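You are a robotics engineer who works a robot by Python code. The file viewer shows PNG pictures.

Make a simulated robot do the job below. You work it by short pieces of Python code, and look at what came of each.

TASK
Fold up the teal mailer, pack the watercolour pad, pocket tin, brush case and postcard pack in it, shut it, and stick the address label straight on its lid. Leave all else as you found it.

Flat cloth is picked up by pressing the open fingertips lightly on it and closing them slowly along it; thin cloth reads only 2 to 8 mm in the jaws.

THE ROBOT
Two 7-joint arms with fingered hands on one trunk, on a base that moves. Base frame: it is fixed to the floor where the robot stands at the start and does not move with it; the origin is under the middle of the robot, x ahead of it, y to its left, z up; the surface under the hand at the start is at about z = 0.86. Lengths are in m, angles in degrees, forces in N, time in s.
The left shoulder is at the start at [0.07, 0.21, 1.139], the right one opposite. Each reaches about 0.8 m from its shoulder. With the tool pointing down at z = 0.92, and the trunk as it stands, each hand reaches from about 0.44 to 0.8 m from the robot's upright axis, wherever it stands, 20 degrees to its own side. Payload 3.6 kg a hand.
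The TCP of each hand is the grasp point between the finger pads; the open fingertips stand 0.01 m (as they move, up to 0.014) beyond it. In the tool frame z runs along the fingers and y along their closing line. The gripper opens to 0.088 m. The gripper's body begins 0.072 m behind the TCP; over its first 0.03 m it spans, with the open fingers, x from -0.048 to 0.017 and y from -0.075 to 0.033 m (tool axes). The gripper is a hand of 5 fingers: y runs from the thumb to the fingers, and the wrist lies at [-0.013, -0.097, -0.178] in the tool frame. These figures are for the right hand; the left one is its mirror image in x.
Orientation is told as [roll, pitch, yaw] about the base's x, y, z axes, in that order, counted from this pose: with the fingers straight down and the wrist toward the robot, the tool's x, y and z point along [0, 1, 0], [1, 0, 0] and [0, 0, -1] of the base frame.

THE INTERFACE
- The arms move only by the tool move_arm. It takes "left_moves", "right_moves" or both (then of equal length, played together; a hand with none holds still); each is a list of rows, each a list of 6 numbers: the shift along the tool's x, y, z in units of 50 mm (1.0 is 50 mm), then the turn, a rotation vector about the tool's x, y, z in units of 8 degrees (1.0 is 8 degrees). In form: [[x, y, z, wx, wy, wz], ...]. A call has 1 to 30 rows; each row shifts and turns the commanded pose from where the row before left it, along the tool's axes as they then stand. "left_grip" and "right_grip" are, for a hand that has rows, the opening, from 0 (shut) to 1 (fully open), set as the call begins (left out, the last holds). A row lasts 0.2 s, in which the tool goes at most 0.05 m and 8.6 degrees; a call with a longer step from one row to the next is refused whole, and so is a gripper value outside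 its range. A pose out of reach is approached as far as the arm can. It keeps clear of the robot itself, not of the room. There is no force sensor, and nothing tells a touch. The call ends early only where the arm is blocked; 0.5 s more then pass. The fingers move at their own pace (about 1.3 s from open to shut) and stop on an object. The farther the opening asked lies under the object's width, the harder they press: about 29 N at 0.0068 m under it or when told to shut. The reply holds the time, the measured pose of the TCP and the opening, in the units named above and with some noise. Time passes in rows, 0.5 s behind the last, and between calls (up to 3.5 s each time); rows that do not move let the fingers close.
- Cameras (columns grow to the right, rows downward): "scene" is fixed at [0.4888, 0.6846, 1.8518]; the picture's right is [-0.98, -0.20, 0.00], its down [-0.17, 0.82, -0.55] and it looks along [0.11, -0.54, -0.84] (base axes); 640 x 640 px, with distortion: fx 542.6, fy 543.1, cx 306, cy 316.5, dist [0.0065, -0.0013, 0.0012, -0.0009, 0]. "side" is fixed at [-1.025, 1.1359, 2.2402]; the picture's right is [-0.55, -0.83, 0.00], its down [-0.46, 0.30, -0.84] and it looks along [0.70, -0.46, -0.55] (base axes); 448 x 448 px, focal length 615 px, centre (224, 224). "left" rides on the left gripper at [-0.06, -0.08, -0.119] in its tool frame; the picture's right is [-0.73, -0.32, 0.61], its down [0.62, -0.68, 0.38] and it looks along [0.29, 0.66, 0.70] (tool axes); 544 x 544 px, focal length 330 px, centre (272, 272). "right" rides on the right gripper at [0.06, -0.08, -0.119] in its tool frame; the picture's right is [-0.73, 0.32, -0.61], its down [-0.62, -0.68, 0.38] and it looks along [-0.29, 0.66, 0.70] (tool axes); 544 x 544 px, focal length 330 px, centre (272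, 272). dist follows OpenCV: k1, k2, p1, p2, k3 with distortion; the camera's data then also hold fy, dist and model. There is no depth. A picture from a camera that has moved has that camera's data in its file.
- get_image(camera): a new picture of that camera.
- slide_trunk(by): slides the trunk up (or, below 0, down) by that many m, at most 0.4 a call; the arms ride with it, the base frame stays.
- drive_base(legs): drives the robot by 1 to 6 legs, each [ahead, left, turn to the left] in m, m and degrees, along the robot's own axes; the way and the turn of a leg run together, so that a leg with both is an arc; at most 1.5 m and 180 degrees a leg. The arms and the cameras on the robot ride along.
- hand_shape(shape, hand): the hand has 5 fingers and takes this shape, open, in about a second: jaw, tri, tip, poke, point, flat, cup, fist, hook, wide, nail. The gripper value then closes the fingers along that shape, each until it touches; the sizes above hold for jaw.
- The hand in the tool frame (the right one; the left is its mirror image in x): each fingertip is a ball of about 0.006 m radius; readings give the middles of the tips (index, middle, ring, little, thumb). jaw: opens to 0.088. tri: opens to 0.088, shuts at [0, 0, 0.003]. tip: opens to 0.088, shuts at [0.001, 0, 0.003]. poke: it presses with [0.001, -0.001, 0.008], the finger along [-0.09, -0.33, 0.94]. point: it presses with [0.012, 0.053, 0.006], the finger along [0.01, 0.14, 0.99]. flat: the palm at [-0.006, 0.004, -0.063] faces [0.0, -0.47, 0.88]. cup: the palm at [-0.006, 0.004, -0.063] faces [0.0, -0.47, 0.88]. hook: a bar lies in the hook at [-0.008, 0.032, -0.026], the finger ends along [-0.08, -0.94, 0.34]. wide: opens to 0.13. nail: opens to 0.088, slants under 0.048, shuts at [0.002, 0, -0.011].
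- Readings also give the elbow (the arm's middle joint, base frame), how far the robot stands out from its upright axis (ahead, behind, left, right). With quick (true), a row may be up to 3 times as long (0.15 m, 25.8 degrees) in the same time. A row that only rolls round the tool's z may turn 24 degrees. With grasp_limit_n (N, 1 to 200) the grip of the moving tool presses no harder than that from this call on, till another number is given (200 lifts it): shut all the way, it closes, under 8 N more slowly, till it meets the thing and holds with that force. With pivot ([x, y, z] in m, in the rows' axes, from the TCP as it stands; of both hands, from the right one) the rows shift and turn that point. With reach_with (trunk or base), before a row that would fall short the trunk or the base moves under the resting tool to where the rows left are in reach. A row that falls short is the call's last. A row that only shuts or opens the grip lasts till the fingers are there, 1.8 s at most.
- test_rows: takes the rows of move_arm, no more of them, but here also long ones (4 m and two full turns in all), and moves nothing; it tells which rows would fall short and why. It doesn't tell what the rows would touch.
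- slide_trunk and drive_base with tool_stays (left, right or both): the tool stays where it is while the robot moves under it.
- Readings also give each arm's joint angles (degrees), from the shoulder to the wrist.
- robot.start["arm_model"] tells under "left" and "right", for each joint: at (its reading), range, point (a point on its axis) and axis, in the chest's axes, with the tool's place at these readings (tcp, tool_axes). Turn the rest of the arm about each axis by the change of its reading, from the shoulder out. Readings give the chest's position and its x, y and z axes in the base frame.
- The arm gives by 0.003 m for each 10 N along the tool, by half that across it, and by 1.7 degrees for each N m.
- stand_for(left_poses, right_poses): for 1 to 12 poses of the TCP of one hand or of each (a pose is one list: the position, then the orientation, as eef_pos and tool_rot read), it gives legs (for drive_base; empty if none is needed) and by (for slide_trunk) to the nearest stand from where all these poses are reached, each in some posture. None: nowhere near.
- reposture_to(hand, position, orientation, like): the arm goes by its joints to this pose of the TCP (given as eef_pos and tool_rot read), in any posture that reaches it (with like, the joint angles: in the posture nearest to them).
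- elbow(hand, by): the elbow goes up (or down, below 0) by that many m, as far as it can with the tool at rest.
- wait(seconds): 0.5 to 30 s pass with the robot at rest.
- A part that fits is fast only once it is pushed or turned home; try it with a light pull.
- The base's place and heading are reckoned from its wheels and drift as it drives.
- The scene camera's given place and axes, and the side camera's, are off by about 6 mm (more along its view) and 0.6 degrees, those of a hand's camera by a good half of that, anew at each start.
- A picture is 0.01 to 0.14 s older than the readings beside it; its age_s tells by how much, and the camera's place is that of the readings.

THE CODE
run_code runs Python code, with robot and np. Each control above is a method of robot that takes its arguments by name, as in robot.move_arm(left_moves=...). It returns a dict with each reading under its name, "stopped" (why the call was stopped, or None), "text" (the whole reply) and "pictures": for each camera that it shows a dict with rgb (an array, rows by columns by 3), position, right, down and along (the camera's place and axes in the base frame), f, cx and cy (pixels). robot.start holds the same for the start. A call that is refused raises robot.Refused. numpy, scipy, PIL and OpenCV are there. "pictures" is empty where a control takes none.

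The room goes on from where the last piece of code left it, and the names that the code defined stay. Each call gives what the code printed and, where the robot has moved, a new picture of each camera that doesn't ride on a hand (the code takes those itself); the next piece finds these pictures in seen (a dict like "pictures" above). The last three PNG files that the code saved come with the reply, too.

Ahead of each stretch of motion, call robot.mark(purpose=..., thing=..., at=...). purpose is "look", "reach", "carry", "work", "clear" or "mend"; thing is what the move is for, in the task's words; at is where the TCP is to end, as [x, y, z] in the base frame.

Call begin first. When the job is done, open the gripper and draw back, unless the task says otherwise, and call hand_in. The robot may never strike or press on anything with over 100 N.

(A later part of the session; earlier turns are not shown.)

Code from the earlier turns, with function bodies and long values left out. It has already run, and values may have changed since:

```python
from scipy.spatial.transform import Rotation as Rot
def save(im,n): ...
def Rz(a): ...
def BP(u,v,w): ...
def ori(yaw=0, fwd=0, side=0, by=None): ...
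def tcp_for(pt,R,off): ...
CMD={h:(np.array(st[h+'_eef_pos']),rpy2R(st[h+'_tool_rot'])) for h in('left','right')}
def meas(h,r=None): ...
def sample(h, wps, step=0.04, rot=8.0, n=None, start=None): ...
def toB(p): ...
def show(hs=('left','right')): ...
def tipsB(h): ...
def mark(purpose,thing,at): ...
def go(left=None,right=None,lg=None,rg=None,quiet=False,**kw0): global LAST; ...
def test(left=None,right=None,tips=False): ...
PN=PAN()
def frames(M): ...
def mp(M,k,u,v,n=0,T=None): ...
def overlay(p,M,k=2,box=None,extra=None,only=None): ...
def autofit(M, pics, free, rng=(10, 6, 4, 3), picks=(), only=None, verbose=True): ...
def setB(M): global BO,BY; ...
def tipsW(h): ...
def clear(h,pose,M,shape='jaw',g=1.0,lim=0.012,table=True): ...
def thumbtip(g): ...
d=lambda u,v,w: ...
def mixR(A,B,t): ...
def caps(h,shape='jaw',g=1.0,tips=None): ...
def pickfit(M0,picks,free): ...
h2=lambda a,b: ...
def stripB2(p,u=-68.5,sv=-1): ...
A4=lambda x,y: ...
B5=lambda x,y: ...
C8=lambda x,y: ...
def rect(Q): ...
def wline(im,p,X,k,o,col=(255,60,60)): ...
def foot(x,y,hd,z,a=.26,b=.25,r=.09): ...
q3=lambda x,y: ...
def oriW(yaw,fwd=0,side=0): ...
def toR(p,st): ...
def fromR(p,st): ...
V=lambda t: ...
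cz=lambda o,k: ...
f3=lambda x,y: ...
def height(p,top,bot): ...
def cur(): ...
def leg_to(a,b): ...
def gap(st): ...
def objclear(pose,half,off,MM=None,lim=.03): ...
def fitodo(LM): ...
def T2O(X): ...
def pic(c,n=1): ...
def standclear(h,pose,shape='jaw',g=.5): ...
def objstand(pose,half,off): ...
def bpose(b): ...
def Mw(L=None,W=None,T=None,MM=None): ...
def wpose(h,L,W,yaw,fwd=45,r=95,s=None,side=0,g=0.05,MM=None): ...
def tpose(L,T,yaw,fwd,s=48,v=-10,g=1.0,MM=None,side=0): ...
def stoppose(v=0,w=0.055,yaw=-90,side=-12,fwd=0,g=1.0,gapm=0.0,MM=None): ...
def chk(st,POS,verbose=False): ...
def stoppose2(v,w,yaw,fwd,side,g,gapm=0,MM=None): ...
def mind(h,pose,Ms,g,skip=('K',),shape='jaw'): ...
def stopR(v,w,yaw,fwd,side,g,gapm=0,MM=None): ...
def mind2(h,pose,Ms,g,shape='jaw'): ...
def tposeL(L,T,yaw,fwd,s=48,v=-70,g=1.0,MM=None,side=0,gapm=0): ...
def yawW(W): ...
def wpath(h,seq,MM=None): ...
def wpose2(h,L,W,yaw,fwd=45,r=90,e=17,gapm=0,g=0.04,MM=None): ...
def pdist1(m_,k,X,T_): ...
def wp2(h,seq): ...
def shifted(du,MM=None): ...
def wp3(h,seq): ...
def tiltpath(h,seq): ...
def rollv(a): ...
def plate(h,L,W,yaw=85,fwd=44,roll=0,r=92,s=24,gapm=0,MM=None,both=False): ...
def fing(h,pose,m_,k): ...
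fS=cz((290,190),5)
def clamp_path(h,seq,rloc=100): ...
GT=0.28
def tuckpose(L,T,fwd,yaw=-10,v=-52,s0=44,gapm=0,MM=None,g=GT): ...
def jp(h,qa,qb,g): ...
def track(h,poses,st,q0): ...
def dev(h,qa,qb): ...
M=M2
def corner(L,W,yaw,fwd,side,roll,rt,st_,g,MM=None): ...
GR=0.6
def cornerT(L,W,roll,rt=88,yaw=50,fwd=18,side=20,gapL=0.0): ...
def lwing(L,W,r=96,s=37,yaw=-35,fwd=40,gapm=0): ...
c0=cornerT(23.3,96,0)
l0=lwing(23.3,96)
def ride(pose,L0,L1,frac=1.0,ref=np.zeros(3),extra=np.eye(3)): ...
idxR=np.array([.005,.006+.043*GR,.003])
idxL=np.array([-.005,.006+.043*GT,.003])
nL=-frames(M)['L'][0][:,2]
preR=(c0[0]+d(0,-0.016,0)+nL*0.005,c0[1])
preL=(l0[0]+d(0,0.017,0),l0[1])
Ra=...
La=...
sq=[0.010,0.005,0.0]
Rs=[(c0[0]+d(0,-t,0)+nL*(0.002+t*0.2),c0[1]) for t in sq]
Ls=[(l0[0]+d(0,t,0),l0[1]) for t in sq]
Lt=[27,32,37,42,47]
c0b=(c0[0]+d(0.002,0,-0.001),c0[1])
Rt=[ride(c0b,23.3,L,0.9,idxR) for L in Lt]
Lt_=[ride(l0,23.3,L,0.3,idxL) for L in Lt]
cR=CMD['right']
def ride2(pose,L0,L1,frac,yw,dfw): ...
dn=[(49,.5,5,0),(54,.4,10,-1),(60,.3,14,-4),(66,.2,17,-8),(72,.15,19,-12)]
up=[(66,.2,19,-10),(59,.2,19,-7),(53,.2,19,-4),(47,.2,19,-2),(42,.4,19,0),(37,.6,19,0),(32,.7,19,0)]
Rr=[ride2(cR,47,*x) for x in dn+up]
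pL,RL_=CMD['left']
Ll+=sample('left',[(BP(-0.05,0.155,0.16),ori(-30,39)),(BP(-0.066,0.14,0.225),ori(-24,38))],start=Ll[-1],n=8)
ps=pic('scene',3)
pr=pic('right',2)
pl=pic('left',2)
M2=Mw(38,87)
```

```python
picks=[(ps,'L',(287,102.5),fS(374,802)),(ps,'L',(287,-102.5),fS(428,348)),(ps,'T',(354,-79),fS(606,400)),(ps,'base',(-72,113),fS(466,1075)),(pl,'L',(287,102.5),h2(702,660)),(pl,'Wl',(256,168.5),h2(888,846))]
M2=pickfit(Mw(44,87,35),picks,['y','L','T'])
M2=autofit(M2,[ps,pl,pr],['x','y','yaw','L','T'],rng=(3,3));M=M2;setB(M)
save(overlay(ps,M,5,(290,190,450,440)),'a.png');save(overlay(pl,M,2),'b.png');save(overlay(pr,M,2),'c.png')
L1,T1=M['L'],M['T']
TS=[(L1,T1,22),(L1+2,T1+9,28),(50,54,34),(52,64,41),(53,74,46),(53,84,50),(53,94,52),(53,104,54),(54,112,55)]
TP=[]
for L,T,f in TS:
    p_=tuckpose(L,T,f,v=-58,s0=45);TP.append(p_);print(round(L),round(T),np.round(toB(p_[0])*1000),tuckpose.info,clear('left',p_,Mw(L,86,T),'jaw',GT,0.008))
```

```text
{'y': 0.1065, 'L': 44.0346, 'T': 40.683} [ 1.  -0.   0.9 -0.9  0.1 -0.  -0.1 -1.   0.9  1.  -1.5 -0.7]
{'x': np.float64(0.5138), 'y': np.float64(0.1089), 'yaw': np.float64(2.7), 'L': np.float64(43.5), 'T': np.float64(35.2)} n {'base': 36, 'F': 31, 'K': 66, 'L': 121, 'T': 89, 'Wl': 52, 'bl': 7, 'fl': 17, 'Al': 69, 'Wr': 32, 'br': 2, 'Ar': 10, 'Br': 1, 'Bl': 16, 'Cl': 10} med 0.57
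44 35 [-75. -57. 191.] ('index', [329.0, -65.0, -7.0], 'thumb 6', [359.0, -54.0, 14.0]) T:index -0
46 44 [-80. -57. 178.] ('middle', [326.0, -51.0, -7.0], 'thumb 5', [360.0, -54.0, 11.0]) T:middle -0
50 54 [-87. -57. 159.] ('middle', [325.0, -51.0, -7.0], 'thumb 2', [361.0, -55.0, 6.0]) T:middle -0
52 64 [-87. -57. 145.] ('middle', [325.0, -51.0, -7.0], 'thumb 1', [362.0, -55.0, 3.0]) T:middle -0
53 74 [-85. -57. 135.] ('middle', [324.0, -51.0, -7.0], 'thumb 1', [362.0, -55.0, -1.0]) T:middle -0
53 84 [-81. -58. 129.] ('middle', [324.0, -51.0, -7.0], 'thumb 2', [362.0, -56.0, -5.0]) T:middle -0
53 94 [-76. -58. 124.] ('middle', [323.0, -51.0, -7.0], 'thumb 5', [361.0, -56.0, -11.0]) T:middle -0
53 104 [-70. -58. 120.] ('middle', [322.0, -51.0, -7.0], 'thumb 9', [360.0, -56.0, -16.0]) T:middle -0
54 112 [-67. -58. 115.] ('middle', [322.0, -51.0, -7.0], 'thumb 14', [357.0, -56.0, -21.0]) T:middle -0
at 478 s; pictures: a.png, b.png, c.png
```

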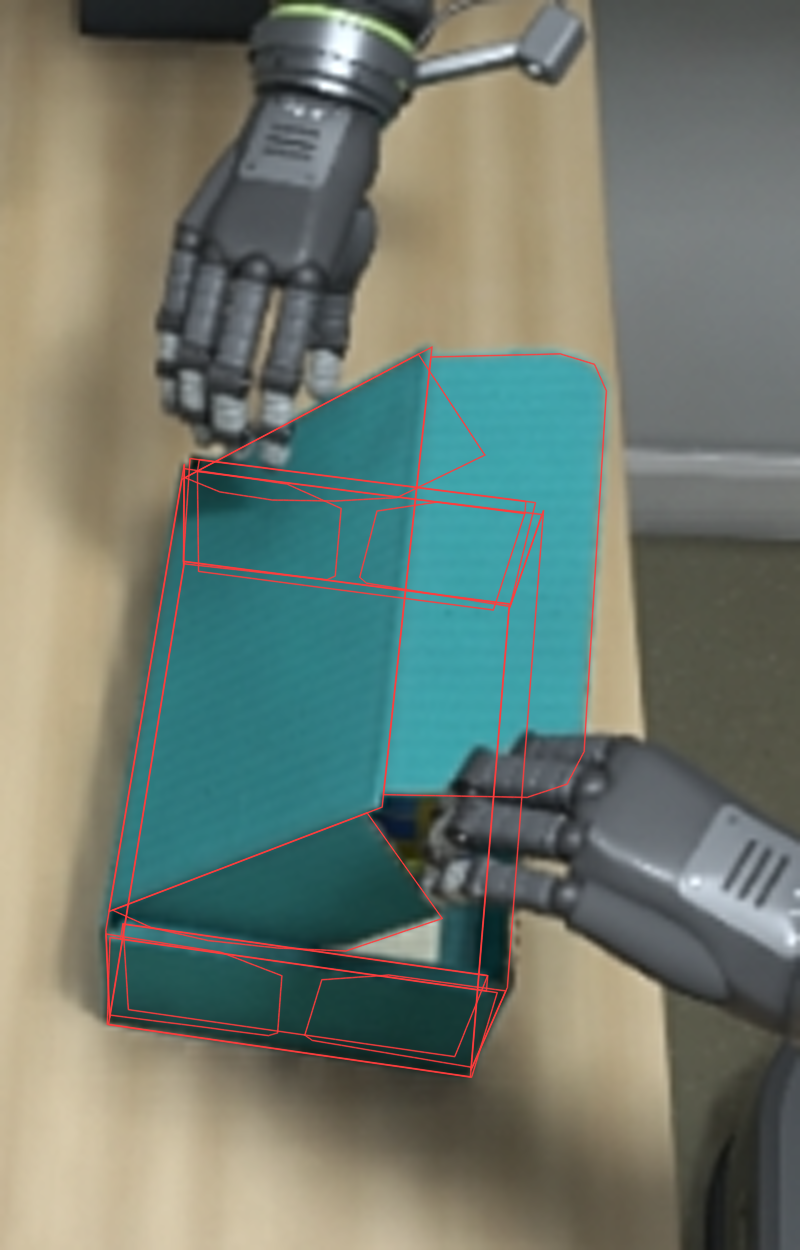

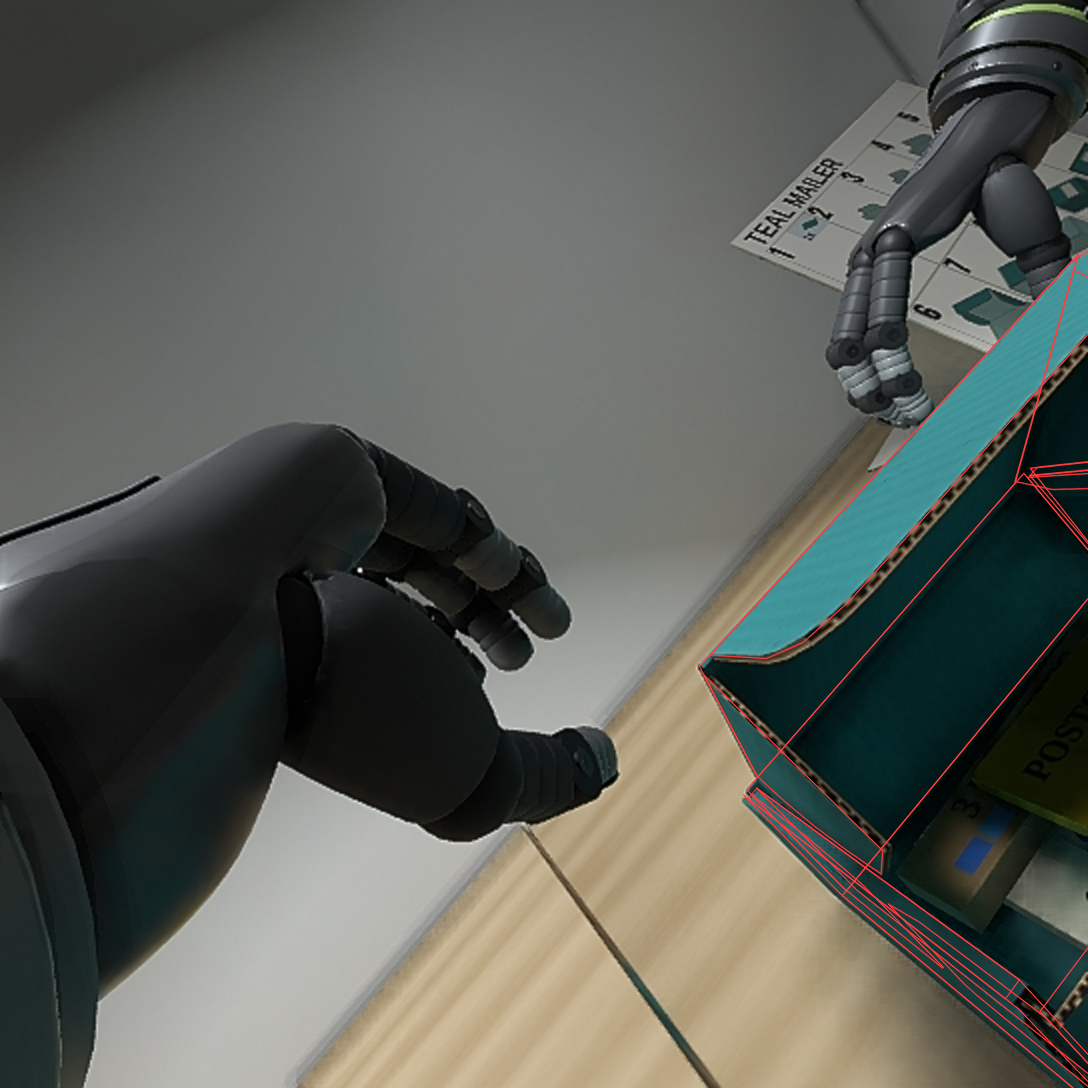

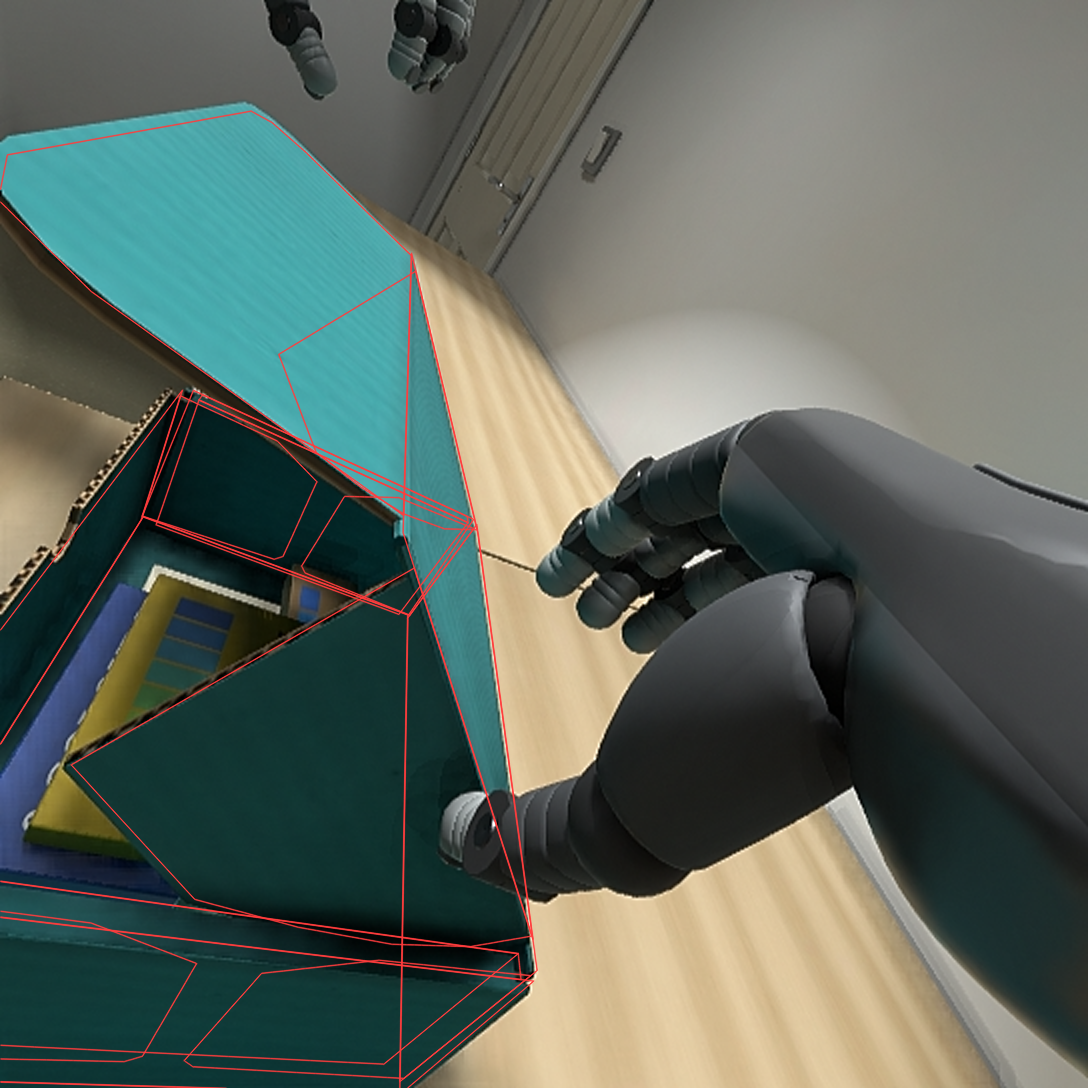

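```python
TS=[(L1,T1,32),(L1+2,T1+9,33),(50,54,36),(52,64,41),(53,74,46),(53,84,50),(53,94,52),(53,104,54),(54,112,55)]
TP=[tuckpose(L,T,f,v=-58,s0=45) for L,T,f in TS]
stp=stopR(-70,52,66,5,12,0.6,gapm=0.002,MM=M);stp=(stp[0]+d(0.0015,0,0),stp[1])
pR,RR_=CMD['right']
Ra=sample('right',[(pR+d(0.014,-0.012,0.002),RR_,0.015),(BP(0.078,-0.110,0.105),mixR(RR_,stp[1],0.6),0.025),(stp[0]+d(0.007,-0.005,0.016),stp[1],0.025),(stp[0],stp[1],0.012)],n=8)
La=sample('left',[(BP(-0.076,0.05,0.222),ori(-17,35)),(TP[0][0]+d(-0.004,0.012,0.028),TP[0][1]),(TP[0][0]+d(-0.001,0,0.006),TP[0][1],0.015)],n=8)
for a,b in zip(La,Ra): print(np.round(toB(a[0])*1000),clear('left',a,M,'jaw',GT,.012),'|',np.round(toB(b[0])*1000),clear('right',b,M,'jaw',GR,.012))
TPe=[tuckpose(L,T,f,v=-58,s0=45) for L,T,f in[(58,110,54),(63,106,52),(68,103,50)]]
if test(La+TP+TPe,Ra):
    mark('reach','mailer tuck flap',TP[0][0])
    go(La,Ra,quiet=True)
    mark('work','mailer tuck flap',TP[-1][0])
    go(TP[:5],None);show(['right'])
ps=pic('scene',3);pr=pic('right',2);pl=pic('left',2);M2=Mw(53,86,74)
save(overlay(ps,M2,5,(290,190,450,440)),'a.png');save(overlay(pl,M2,2),'b.png');save(overlay(pr,M2,2),'c.png')
```

```text
[-68. 107. 224.]  | [ 42. -97. 148.] 
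[-72.  76. 223.] T:thumb 9 | [  52. -103.  141.] 
[-76.  44. 222.] T:thumb 9 | [  64. -106.  125.] 
[-77.  13. 220.] T:thumb 8 | [  76. -109.  108.] 
[-78. -18. 218.] T:thumb 7 | [  80. -108.   89.] 
[-79. -46. 215.] T:thumb 5 | [  83. -107.   69.] K:index 9, L:index 9
[-77. -51. 204.] T:thumb 1 | [  80. -104.   59.] K:index 7, L:index 8
[-76. -57. 194.] T:index 5 | [  76. -101.   50.] K:index 3, L:index 5, Ar:thumb 10
left B [-87.8 -58.  135.3] err mm [-2.6 -0.6  0. ] deg [0.2 0.1 0. ] w 0.0247 q [10, 26, -64, 115, -58, -57, 79]
t 482.5 chest [-0.0123, 0.0127, 1.3339] stopped None
right B [  73.6 -101.    52.2] err mm [-2.7  0.3  2.3] deg [-0.3 -0.1 -0.2] w 0.053 q [70, 11, -110, 33, -29, 45, 110]
t 482.5 chest [-0.0123, 0.0127, 1.3339] stopped None
at 483 s; pictures: scene, side, a.png, b.png, c.png
```

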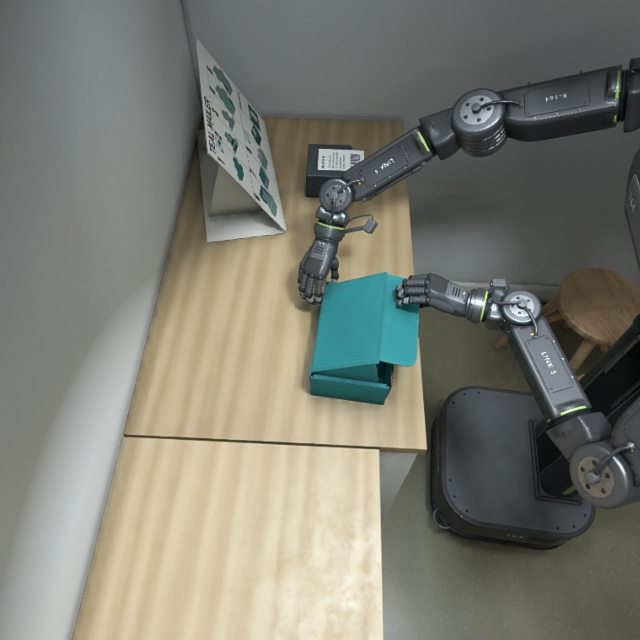

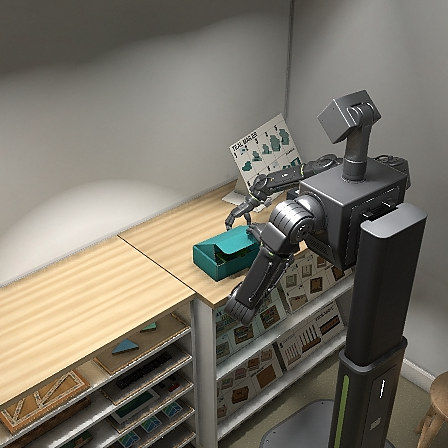

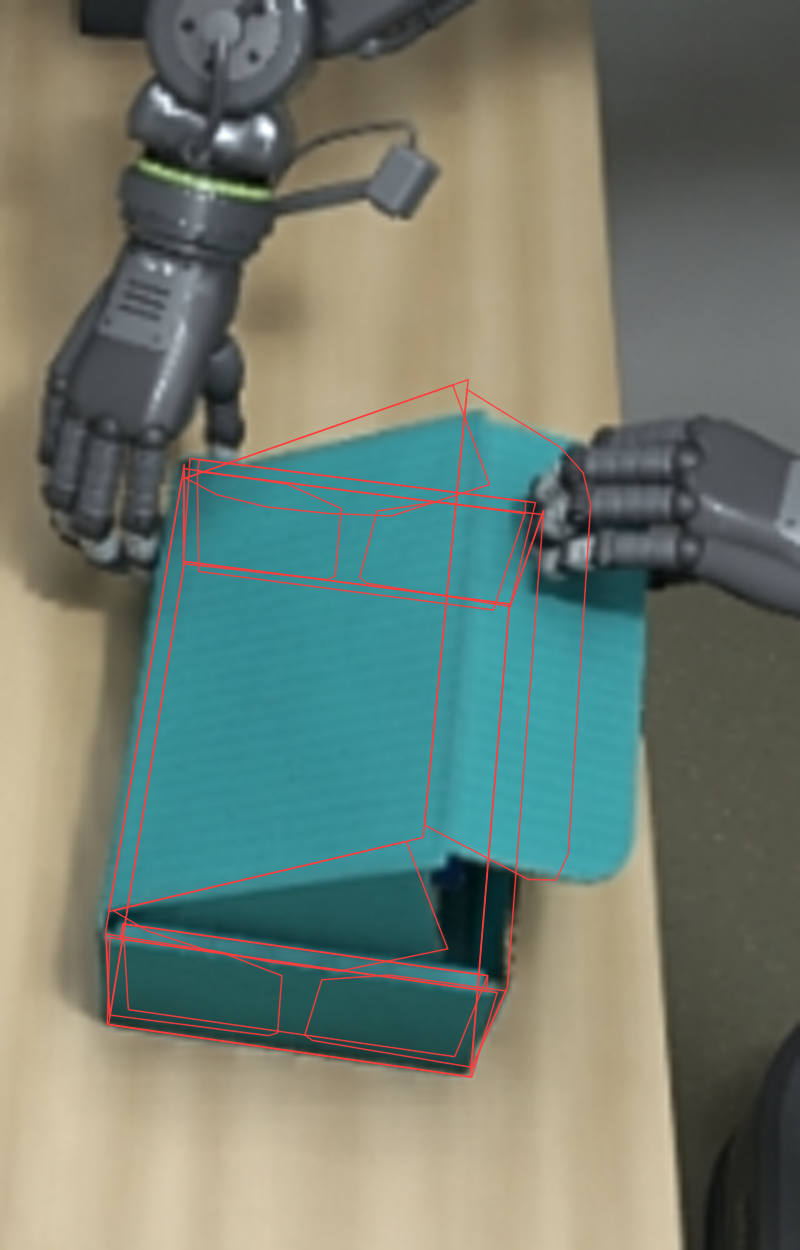

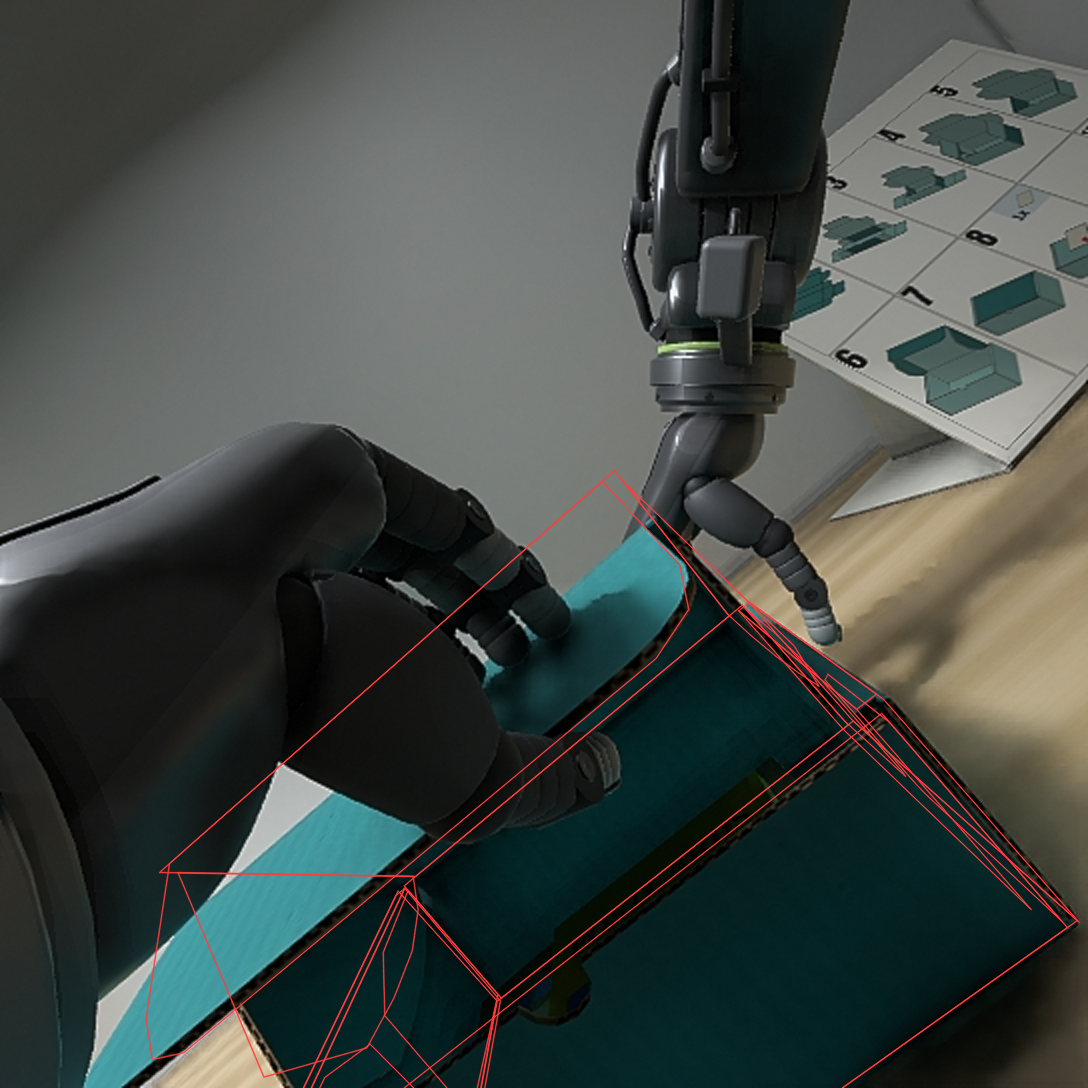

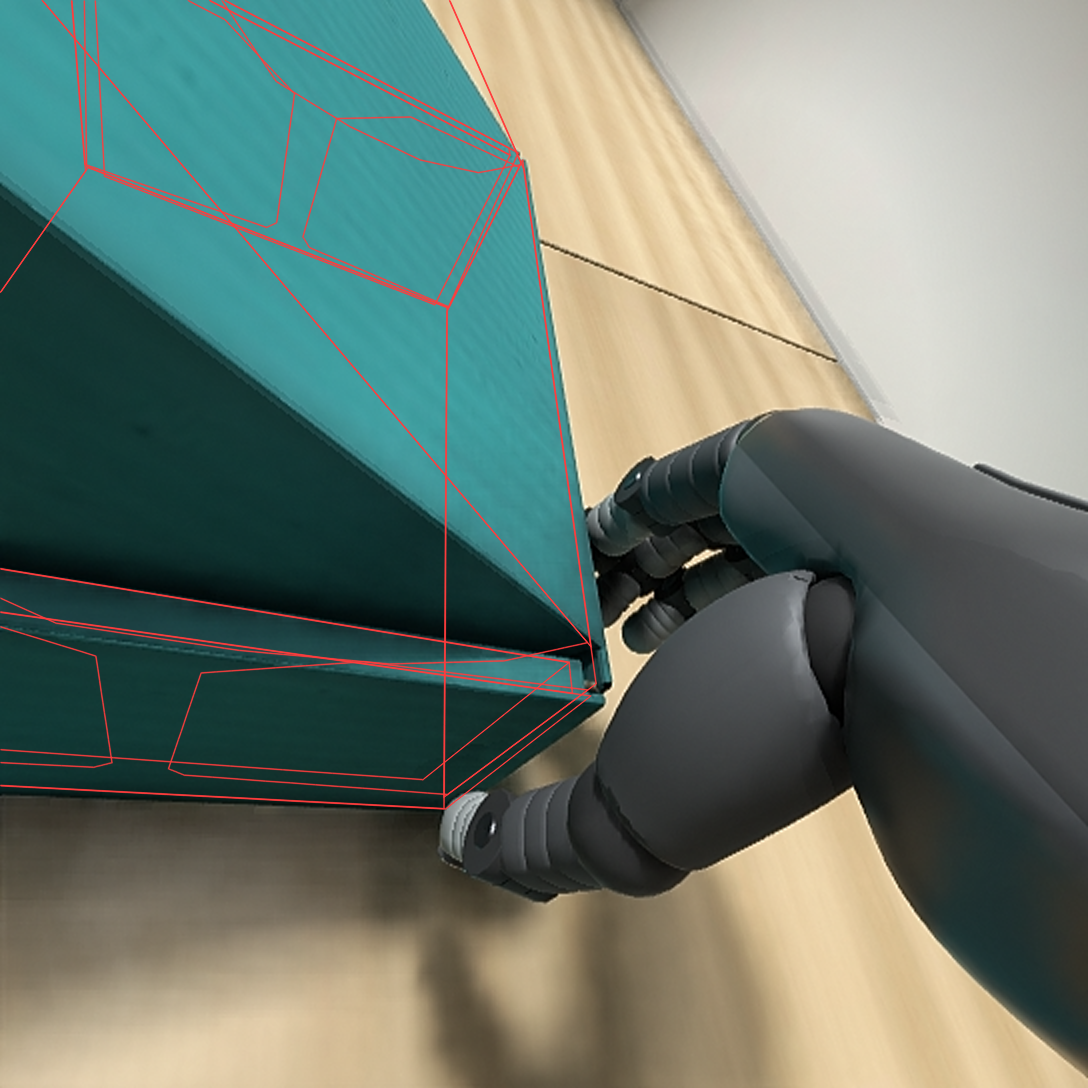

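```python
picks=[(ps,'L',(287,102.5),fS(444,862)),(ps,'L',(287,-102.5),fS(484,411)),(ps,'T',(354,79),fS(632,845)),(ps,'base',(-72,113),fS(468,1077)),(pl,'L',(287,-102.5),h2(648,520))]
M2=pickfit(Mw(62,87,45),picks,['x','L','T'])
M2=autofit(M2,[ps,pl,pr],['x','y','yaw','L','T'],rng=(3,3))
save(overlay(ps,M2,5,(290,190,450,440)),'a.png');save(overlay(pl,M2,2),'b.png')
T_=frames(M2)['T'];print(np.round((tipsW('left')-T_[1])@T_[0]*1000,1))
pT,RT=meas('left');print('edge in tool',np.round((mp(M2,'T',354,-55)-pT)@RT*1000,1),'crease',np.round((mp(M2,'T',287,-55)-pT)@RT*1000,1),np.round((tipsW('left')-pT)@RT*1000,1))
print(clear('left',meas('left'),M2,'jaw',GT,.02))
```

```text
{'x': 0.5161, 'L': 61.642, 'T': 38.1787} [ 0.2  0.5  0.6 -0.2  0.1  0.1 -0.7 -0.6  3.3 -3.3]
{'x': np.float64(0.5167), 'y': np.float64(0.1082), 'yaw': np.float64(3.0), 'L': np.float64(62.3), 'T': np.float64(39.8)} n {'base': 33, 'F': 18, 'K': 63, 'L': 96, 'T': 46, 'bl': 5, 'fl': 7, 'Al': 39, 'Wr': 33, 'br': 1, 'Ar': 44, 'Br': 24, 'Cr': 2, 'Wl': 18, 'fr': 6} med 0.34
[[315.3 -64.6  -7.4]
 [311.1 -51.2  -8.8]
 [312.  -36.  -11.1]
 [313.7 -22.8 -19.7]
 [346.1 -54.5  14.7]]
edge in tool [ -2.3 -18.2 -13.2] crease [ 9.5 35.4 25.2] [[ -5.1  18.3   4.2]
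 [  8.8  20.8   3.8]
 [ 23.5  19.5  -0.5]
 [ 35.9  21.5 -10. ]
 [  0.  -20.6   3.2]]
T:thumb -3
at 483 s; pictures: a.png, b.png
```

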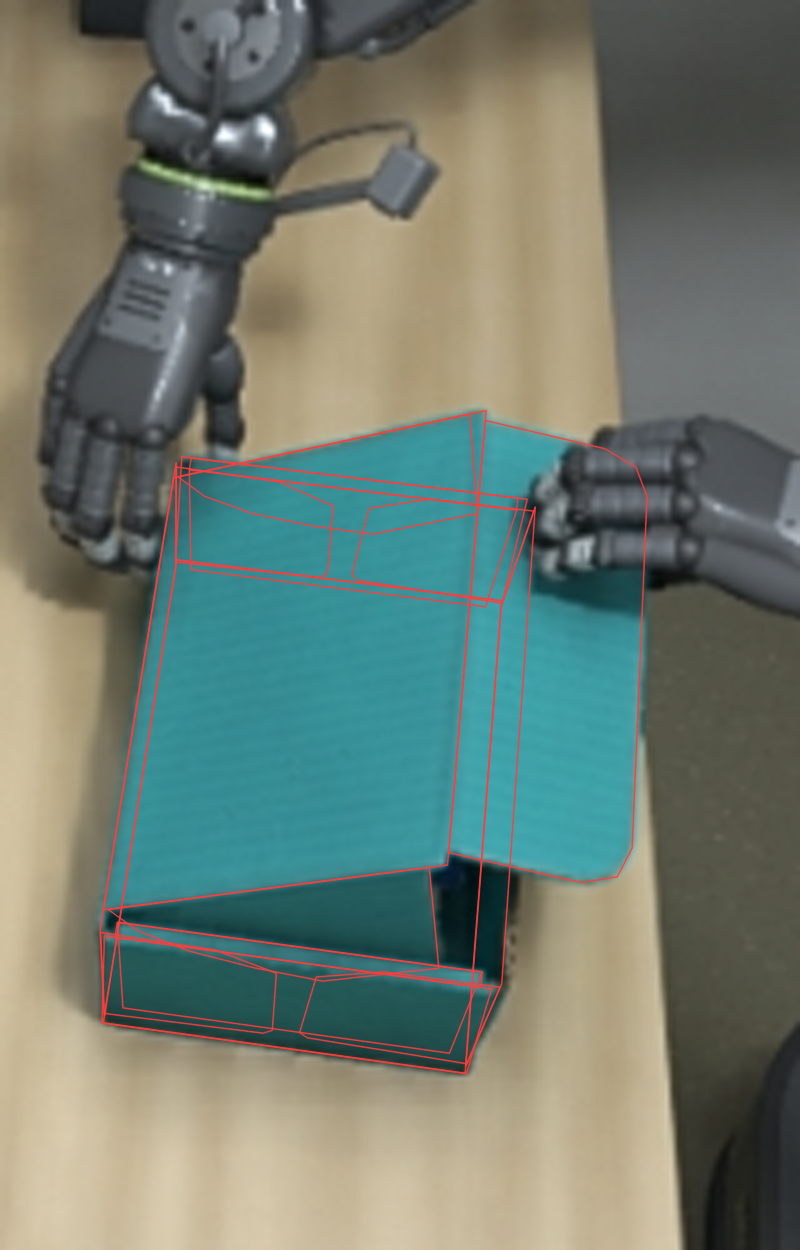

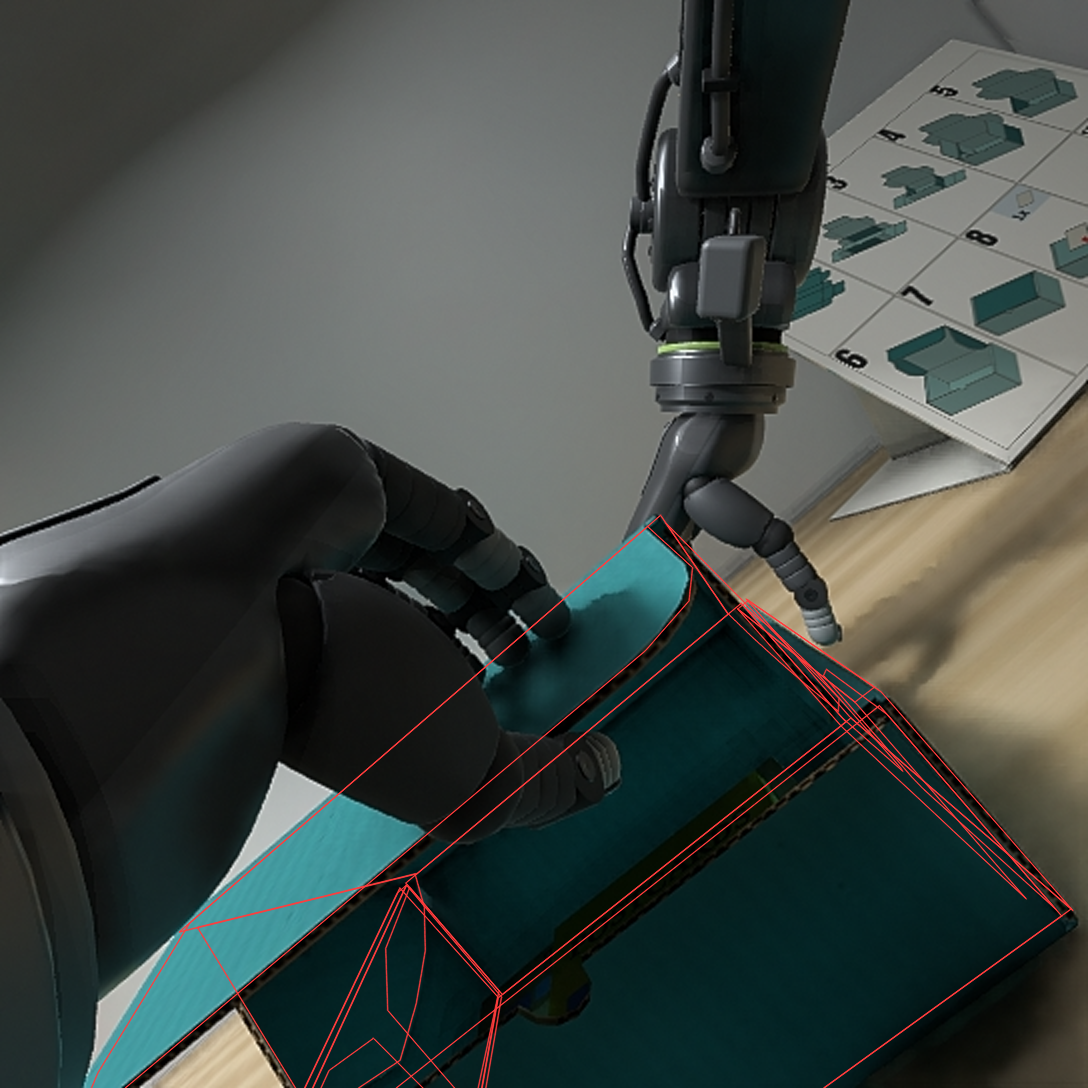

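```python
M=M2;setB(M)
G2=0.66   # jaw-equivalent, tips +-35
def thpose(L,T,fwd,s=None,yaw=-16,v=-62,gapm=0,MM=None,g=G2):
    m_=Mw(L,86,T,MM);th=L+2+T
    if s is None: s=57-6*np.radians(th-fwd-40)
    T_=frames(m_);R=ori(yaw,fwd,0);p=tcp_for(mp(m_,'T',287+s,v,-7.4-gapm*1000,T=T_),R,thumbtip(g));thpose.s=round(s,1)
    return (p,R)
TS=[(44,35,42),(51,38,42),(58,43,42),(64,51,43),(66,61,44),(64,72,45),(60,84,46),(56,96,46),(54,106,45),(55,112,44),(58,111,40),(61,108,36),(63,106,33)]
TP=[]
for L,T,f in TS:
    p_=thpose(L,T,f);TP.append(p_);m_=Mw(L,86,T);N,X,r_=caps('left','jaw',G2);D=pdist1(m_,'T',X@p_[1].T+p_[0],frames(m_))-r_
    print(L,T,np.round(toB(p_[0])*1000),thpose.s,'edge',np.round(toB(mp(m_,'T',354,0))*1000)[::2],'thenar %.0f'%(D[N=='thenar'].min()*1000),clear('left',p_,m_,'jaw',G2,0.02))
pL,RL_=CMD['left']
up=[(pL+d(-0.002,0,0.010),RL_),(pL+d(-0.004,0,0.022),RL_)]+sample('left',[(BP(-0.094,-0.06,0.185),ori(-13,44),0.016),(BP(-0.086,-0.064,0.222),ori(-15,42),0.022),(TP[0][0]+d(-0.002,0,0.008),TP[0][1],0.018)],start=(pL+d(-0.004,0,0.022),RL_))
for b in up: print(np.round(toB(b[0])*1000),clear('left',b,Mw(44,86,35),'jaw',G2,0.012),'|',clear('left',b,Mw(50,86,35),'jaw',G2,0.012))
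midL=np.array([.009,.006+.044*G2,.003])
def presspose(L,fwd,r=95,yaw=-16,v=-52,dz=0,MM=None,g=G2):
    m_=Mw(L,86,max(90,106-(L-63)*0.6),MM);R=ori(yaw,fwd,0);return (tcp_for(mp(m_,'L',147+r,v,-7.3+dz),R,np.array([.009,.006+.044*g,.003])),R)
PP=[presspose(L,f) for L,f in[(64,26),(67,18),(74,14),(82,12),(88,12)]]
for b in PP: print(np.round(toB(b[0])*1000),np.round(toB(b[0]+b[1]@thumbtip(G2))*1000))
print(test(up+TP+PP,None))
```

```text
44 35 [-49. -69. 223.] 57.1 edge [-85. 193.] thenar 36 T:thumb 0
51 38 [-63. -69. 201.] 56.1 edge [-98. 169.] thenar 38 T:thumb -0
58 43 [-73. -69. 176.] 54.8 edge [-108.  142.] thenar 40 T:thumb -0
64 51 [-78. -69. 151.] 53.4 edge [-111.  113.] thenar 43 T:thumb 0
66 61 [-75. -69. 137.] 52.3 edge [-106.   97.] thenar 46 L:index 17, T:thumb 0
64 72 [-68. -69. 135.] 51.4 edge [-97.  93.] thenar 47 L:index 12, T:thumb 0
60 84 [-59. -68. 139.] 50.7 edge [-86.  95.] thenar 47 L:index 9, T:thumb -0
56 96 [-48. -68. 143.] 49.9 edge [-72.  98.] thenar 47 L:index 9, T:thumb -0
54 106 [-38. -69. 144.] 48.9 edge [-61.  98.] thenar 45 L:index 11, T:thumb 0
55 112 [-34. -69. 139.] 48.1 edge [-55.  93.] thenar 42 L:index 12, T:thumb 0
58 111 [-34. -69. 132.] 47.5 edge [-57.  87.] thenar 39 L:index 11, T:thumb -0
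61 108 [-37. -70. 124.] 47.1 edge [-61.  81.] thenar 38 L:index 8, T:thumb -0, Wr:index 18
63 106 [-38. -70. 119.] 46.7 edge [-63.  76.] thenar 36 F:thumb 19, L:index 5, T:thumb 0, Wr:index 16
[-90. -56. 145.] T:little -6 | T:middle -7
[-92. -56. 157.] T:middle -8 | T:index 1
[-93. -58. 172.] T:index -2 | 
[-94. -60. 187.] T:index 12 | 
[-89. -62. 206.]  | T:thumb 11
[-83. -64. 223.]  | 
[-67. -67. 227.] T:thumb 4 | 
[-51. -69. 231.] T:thumb 7 | 
[-40. -52. 112.] [-70. -43.  95.]
[-44. -51. 113.] [-76. -42. 100.]
[-50. -51. 105.] [-82. -42.  94.]
[-54. -51.  93.] [-87. -42.  84.]
[-56. -51.  83.] [-89. -42.  74.]
True
at 483 s; pictures: scene, side
```

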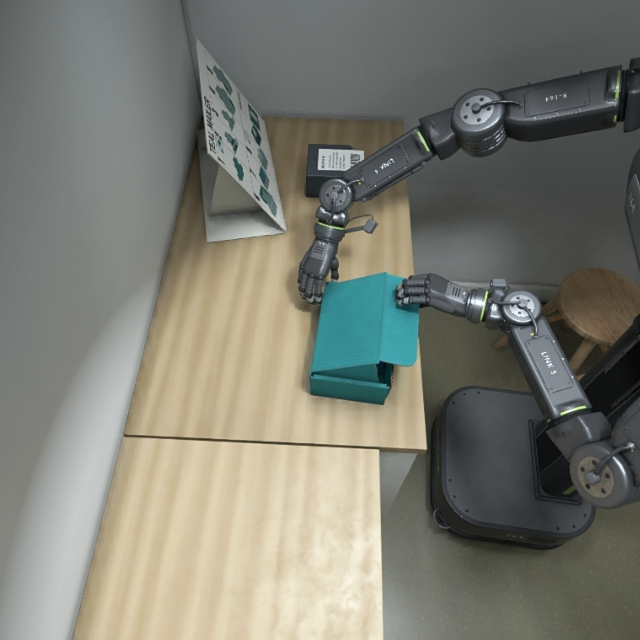

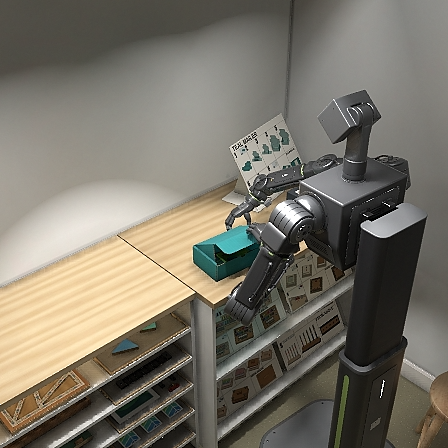

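```python
import inspect
print(M)
show()
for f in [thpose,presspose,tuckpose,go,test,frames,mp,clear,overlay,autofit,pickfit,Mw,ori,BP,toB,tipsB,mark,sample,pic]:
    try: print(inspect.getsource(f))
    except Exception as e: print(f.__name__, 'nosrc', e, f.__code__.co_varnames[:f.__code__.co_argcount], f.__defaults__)
print(TS)
```

```text
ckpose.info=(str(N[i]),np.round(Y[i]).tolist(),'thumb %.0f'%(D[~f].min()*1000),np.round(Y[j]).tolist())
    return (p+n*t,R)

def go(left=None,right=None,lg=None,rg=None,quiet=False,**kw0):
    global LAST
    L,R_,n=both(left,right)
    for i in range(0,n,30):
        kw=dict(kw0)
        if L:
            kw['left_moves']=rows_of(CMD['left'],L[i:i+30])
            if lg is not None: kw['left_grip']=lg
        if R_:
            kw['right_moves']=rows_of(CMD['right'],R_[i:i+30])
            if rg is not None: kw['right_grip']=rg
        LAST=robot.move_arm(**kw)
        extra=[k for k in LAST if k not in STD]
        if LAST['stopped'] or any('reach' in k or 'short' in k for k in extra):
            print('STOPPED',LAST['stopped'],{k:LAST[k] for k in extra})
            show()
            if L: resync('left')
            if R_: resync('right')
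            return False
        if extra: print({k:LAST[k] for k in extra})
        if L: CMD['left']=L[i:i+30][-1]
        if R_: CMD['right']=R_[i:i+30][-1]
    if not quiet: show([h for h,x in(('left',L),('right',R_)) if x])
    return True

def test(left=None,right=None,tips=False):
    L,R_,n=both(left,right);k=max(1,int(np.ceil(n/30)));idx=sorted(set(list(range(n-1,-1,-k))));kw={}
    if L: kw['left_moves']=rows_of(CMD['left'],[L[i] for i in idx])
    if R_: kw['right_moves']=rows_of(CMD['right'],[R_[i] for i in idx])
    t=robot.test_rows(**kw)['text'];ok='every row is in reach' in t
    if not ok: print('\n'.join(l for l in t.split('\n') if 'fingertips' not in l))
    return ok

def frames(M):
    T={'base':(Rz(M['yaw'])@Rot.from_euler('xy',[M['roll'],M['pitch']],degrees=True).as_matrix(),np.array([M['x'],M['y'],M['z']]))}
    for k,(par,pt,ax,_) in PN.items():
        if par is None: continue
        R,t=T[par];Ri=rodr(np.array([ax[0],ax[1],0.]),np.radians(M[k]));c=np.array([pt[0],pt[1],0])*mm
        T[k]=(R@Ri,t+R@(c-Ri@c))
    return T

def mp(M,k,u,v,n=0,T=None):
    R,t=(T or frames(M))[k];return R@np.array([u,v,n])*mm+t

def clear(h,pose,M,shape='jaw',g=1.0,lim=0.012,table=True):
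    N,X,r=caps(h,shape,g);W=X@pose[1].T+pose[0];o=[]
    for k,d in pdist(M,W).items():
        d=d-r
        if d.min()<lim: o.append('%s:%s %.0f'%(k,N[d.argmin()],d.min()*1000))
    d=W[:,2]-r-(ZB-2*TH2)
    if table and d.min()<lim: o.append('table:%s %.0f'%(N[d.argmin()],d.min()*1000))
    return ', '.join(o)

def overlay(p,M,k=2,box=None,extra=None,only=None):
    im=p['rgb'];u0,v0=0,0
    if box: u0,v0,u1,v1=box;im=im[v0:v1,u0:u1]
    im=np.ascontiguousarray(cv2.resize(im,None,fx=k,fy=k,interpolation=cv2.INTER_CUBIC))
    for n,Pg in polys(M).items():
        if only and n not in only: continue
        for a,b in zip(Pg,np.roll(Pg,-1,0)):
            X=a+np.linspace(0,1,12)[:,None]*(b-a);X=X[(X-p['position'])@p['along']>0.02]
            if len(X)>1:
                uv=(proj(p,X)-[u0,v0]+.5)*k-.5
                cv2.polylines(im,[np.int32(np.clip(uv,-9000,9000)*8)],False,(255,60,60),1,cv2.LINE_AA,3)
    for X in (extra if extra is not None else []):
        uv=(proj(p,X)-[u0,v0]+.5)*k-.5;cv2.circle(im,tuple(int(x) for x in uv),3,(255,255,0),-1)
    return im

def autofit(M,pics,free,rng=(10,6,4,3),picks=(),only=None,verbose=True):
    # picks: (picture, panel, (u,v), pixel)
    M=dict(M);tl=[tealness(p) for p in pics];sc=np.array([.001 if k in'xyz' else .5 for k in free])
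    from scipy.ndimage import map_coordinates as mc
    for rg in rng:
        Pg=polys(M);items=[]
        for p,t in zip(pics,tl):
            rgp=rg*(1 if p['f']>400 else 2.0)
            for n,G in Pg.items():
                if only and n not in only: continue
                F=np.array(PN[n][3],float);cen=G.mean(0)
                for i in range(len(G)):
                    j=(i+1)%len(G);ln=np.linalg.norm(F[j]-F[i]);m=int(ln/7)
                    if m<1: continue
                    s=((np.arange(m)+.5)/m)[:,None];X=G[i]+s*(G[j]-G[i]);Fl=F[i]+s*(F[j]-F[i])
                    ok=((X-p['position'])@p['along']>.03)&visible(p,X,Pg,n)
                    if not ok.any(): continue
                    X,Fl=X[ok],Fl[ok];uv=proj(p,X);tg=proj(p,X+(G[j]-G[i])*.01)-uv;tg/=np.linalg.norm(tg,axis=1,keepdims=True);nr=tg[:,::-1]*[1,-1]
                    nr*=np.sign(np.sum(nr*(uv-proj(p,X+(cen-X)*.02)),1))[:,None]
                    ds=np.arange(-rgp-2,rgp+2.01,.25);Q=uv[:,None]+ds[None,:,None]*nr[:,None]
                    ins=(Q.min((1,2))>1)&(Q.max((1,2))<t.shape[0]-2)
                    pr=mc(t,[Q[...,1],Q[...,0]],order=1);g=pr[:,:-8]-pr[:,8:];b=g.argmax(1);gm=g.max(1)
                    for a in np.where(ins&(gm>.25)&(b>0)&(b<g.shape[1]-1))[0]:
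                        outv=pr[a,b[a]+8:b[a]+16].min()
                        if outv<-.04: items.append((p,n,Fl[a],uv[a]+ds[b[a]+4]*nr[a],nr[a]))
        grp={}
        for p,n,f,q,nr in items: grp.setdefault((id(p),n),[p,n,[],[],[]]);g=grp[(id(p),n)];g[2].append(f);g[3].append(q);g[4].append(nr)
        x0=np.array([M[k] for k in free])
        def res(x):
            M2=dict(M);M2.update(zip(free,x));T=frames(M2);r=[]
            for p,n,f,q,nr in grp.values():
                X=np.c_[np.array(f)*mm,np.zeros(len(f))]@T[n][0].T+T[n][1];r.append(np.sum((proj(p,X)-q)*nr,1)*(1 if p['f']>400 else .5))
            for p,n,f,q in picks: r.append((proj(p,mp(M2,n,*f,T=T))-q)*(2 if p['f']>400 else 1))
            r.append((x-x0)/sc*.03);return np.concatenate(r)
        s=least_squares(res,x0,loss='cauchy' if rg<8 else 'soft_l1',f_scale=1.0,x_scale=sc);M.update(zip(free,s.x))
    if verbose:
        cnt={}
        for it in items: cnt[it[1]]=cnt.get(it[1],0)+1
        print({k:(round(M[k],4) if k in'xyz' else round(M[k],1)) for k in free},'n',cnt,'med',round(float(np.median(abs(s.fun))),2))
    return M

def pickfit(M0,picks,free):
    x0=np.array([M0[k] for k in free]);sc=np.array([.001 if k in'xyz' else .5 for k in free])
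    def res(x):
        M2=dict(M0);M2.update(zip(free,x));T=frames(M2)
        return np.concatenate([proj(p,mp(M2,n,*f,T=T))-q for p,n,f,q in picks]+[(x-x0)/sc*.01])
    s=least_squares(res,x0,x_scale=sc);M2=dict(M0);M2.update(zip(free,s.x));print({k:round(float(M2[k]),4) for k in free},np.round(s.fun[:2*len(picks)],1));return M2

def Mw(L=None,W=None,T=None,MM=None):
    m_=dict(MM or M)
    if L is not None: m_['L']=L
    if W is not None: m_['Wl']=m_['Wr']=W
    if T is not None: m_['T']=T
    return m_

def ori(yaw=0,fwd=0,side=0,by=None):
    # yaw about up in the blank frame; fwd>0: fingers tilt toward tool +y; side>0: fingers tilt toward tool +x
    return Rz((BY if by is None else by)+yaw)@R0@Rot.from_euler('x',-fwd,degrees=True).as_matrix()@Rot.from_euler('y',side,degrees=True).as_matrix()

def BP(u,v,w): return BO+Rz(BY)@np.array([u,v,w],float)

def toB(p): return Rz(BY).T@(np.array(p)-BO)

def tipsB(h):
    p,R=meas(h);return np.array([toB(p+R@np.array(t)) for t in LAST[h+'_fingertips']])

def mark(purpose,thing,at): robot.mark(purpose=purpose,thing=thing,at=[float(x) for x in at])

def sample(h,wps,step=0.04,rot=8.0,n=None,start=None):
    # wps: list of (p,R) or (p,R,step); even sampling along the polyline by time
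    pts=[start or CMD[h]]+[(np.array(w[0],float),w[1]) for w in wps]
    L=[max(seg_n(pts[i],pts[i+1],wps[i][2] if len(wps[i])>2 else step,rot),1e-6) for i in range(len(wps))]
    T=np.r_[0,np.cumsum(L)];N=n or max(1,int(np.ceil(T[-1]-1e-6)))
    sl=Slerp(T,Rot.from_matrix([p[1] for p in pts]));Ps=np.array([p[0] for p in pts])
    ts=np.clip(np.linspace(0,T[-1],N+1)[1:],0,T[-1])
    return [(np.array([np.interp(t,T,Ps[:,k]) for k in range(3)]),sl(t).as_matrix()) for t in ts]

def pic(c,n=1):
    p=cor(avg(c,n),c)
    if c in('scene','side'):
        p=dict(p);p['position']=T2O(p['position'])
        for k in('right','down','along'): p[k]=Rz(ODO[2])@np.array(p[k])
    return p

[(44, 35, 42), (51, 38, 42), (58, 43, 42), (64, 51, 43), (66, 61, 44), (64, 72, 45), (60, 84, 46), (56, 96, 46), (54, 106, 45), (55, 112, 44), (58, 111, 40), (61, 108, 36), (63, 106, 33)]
at 483 s; pictures: none, as the robot has not moved
```

```python
print(M)
show()
print(PN)
```

```text
{'x': np.float64(0.5166899114889256), 'y': np.float64(0.1082275986326851), 'z': np.float64(0.8627813275865941), 'yaw': np.float64(3.0317527258584978), 'roll': 0, 'pitch': 0, 'F': np.float64(86.84850705049946), 'K': np.float64(88.09360651568669), 'L': np.float64(62.310870688710764), 'T': np.float64(39.75088155333111), 'Wl': 87, 'bl': 90, 'fl': 90, 'Al': 90, 'Bl': 89, 'Cl': 91, 'Wr': 87, 'br': 90, 'fr': 90, 'Ar': 90, 'Br': 89, 'Cr': 91}
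left B [-91.  -56.7 135.3] err mm [-2.6 -0.6  0. ] deg [0.2 0.1 0. ] w 0.0247 q [10, 26, -64, 115, -58, -57, 79]
right B [  70.2 -100.7   52.2] err mm [-2.7  0.3  2.3] deg [-0.3 -0.1 -0.2] w 0.053 q [70, 11, -110, 33, -29, 45, 110]
t 482.5 chest [-0.0123, 0.0127, 1.3339] stopped None
{'base': (None, None, None, [(-72, -113.5), (72, -113.5), (72, 113.5), (-72, 113.5)]), 'F': ('base', (-72, 0), (0, 1), [(-72, -110.5), (-72, 110.5), (-147, 110.5), (-147, -110.5)]), 'K': ('base', (72, 0), (0, -1), [(72, -110.5), (72, 110.5), (147, 110.5), (147, -110.5)]), 'L': ('K', (147, 0), (0, -1), [(147, -102.5), (147, 102.5), (287, 102.5), (287, -102.5)]), 'T': ('L', (287, 0), (0, -1), [(287, -97.5), (287, 97.5), (336, 97.5), (349, 92), (354, 79), (354, -79), (349, -92), (336, -97.5)]), 'Wl': ('L', (0, 102.5), (1, 0), [(149, 102.5), (153, 119), (166, 137), (186, 154), (208, 168.5), (256, 168.5), (280, 102.5)]), 'bl': ('K', (0, 110.5), (1, 0), [(74.5, 110.5), (74.5, 174), (78, 177.5), (128, 177.5), (141, 154), (144, 110.5)]), 'fl': ('F', (0, 110.5), (1, 0), [(-74.5, 110.5), (-74.5, 174), (-78, 177.5), (-128, 177.5), (-141, 154), (-144, 110.5)]), 'Al': ('base', (0, 113.5), (1, 0), [(-72.5, 113.5), (72.5, 113.5), (72.5, 189), (-72.5, 189)]), 'Bl': ('Al', (0, 189), (1, 0), [(-68.5, 189), (68.5, 189), (68.5, 195.3), (-68.5, 195.3)]), 'Cl': ('Bl', (0, 195.3), (1, 0), [(-68.5, 195.3), (68.5, 195.3), (65, 268), (-65, 268)]), 'Wr': ('L', (0, -102.5), (-1, 0), [(149, -102.5), (153, -119), (166, -137), (186, -154), (208, -168.5), (256, -168.5), (280, -102.5)]), 'br': ('K', (0, -110.5), (-1, 0), [(74.5, -110.5), (74.5, -174), (78, -177.5), (128, -177.5), (141, -154), (144, -110.5)]), 'fr': ('F', (0, -110.5), (-1, 0), [(-74.5, -110.5), (-74.5, -174), (-78, -177.5), (-128, -177.5), (-141, -154), (-144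, -110.5)]), 'Ar': ('base', (0, -113.5), (-1, 0), [(-72.5, -113.5), (72.5, -113.5), (72.5, -189), (-72.5, -189)]), 'Br': ('Ar', (0, -189), (-1, 0), [(-68.5, -189), (68.5, -189), (68.5, -195.3), (-68.5, -195.3)]), 'Cr': ('Br', (0, -195.3), (-1, 0), [(-68.5, -195.3), (68.5, -195.3), (65, -268), (-65, -268)])}
at 483 s; pictures: none, as the robot has not moved
```

```python
ps=pic('scene',3);pl=pic('left');pr_=pic('right');pd_=pic('side',3)
from PIL import Image
Image.fromarray(overlay(ps,M,5,(290,190,450,440))).save('a.png')
Image.fromarray(np.hstack([pl['rgb'],pr_['rgb']])).save('b.png')
```

```text
at 483 s; pictures: a.png, b.png
```

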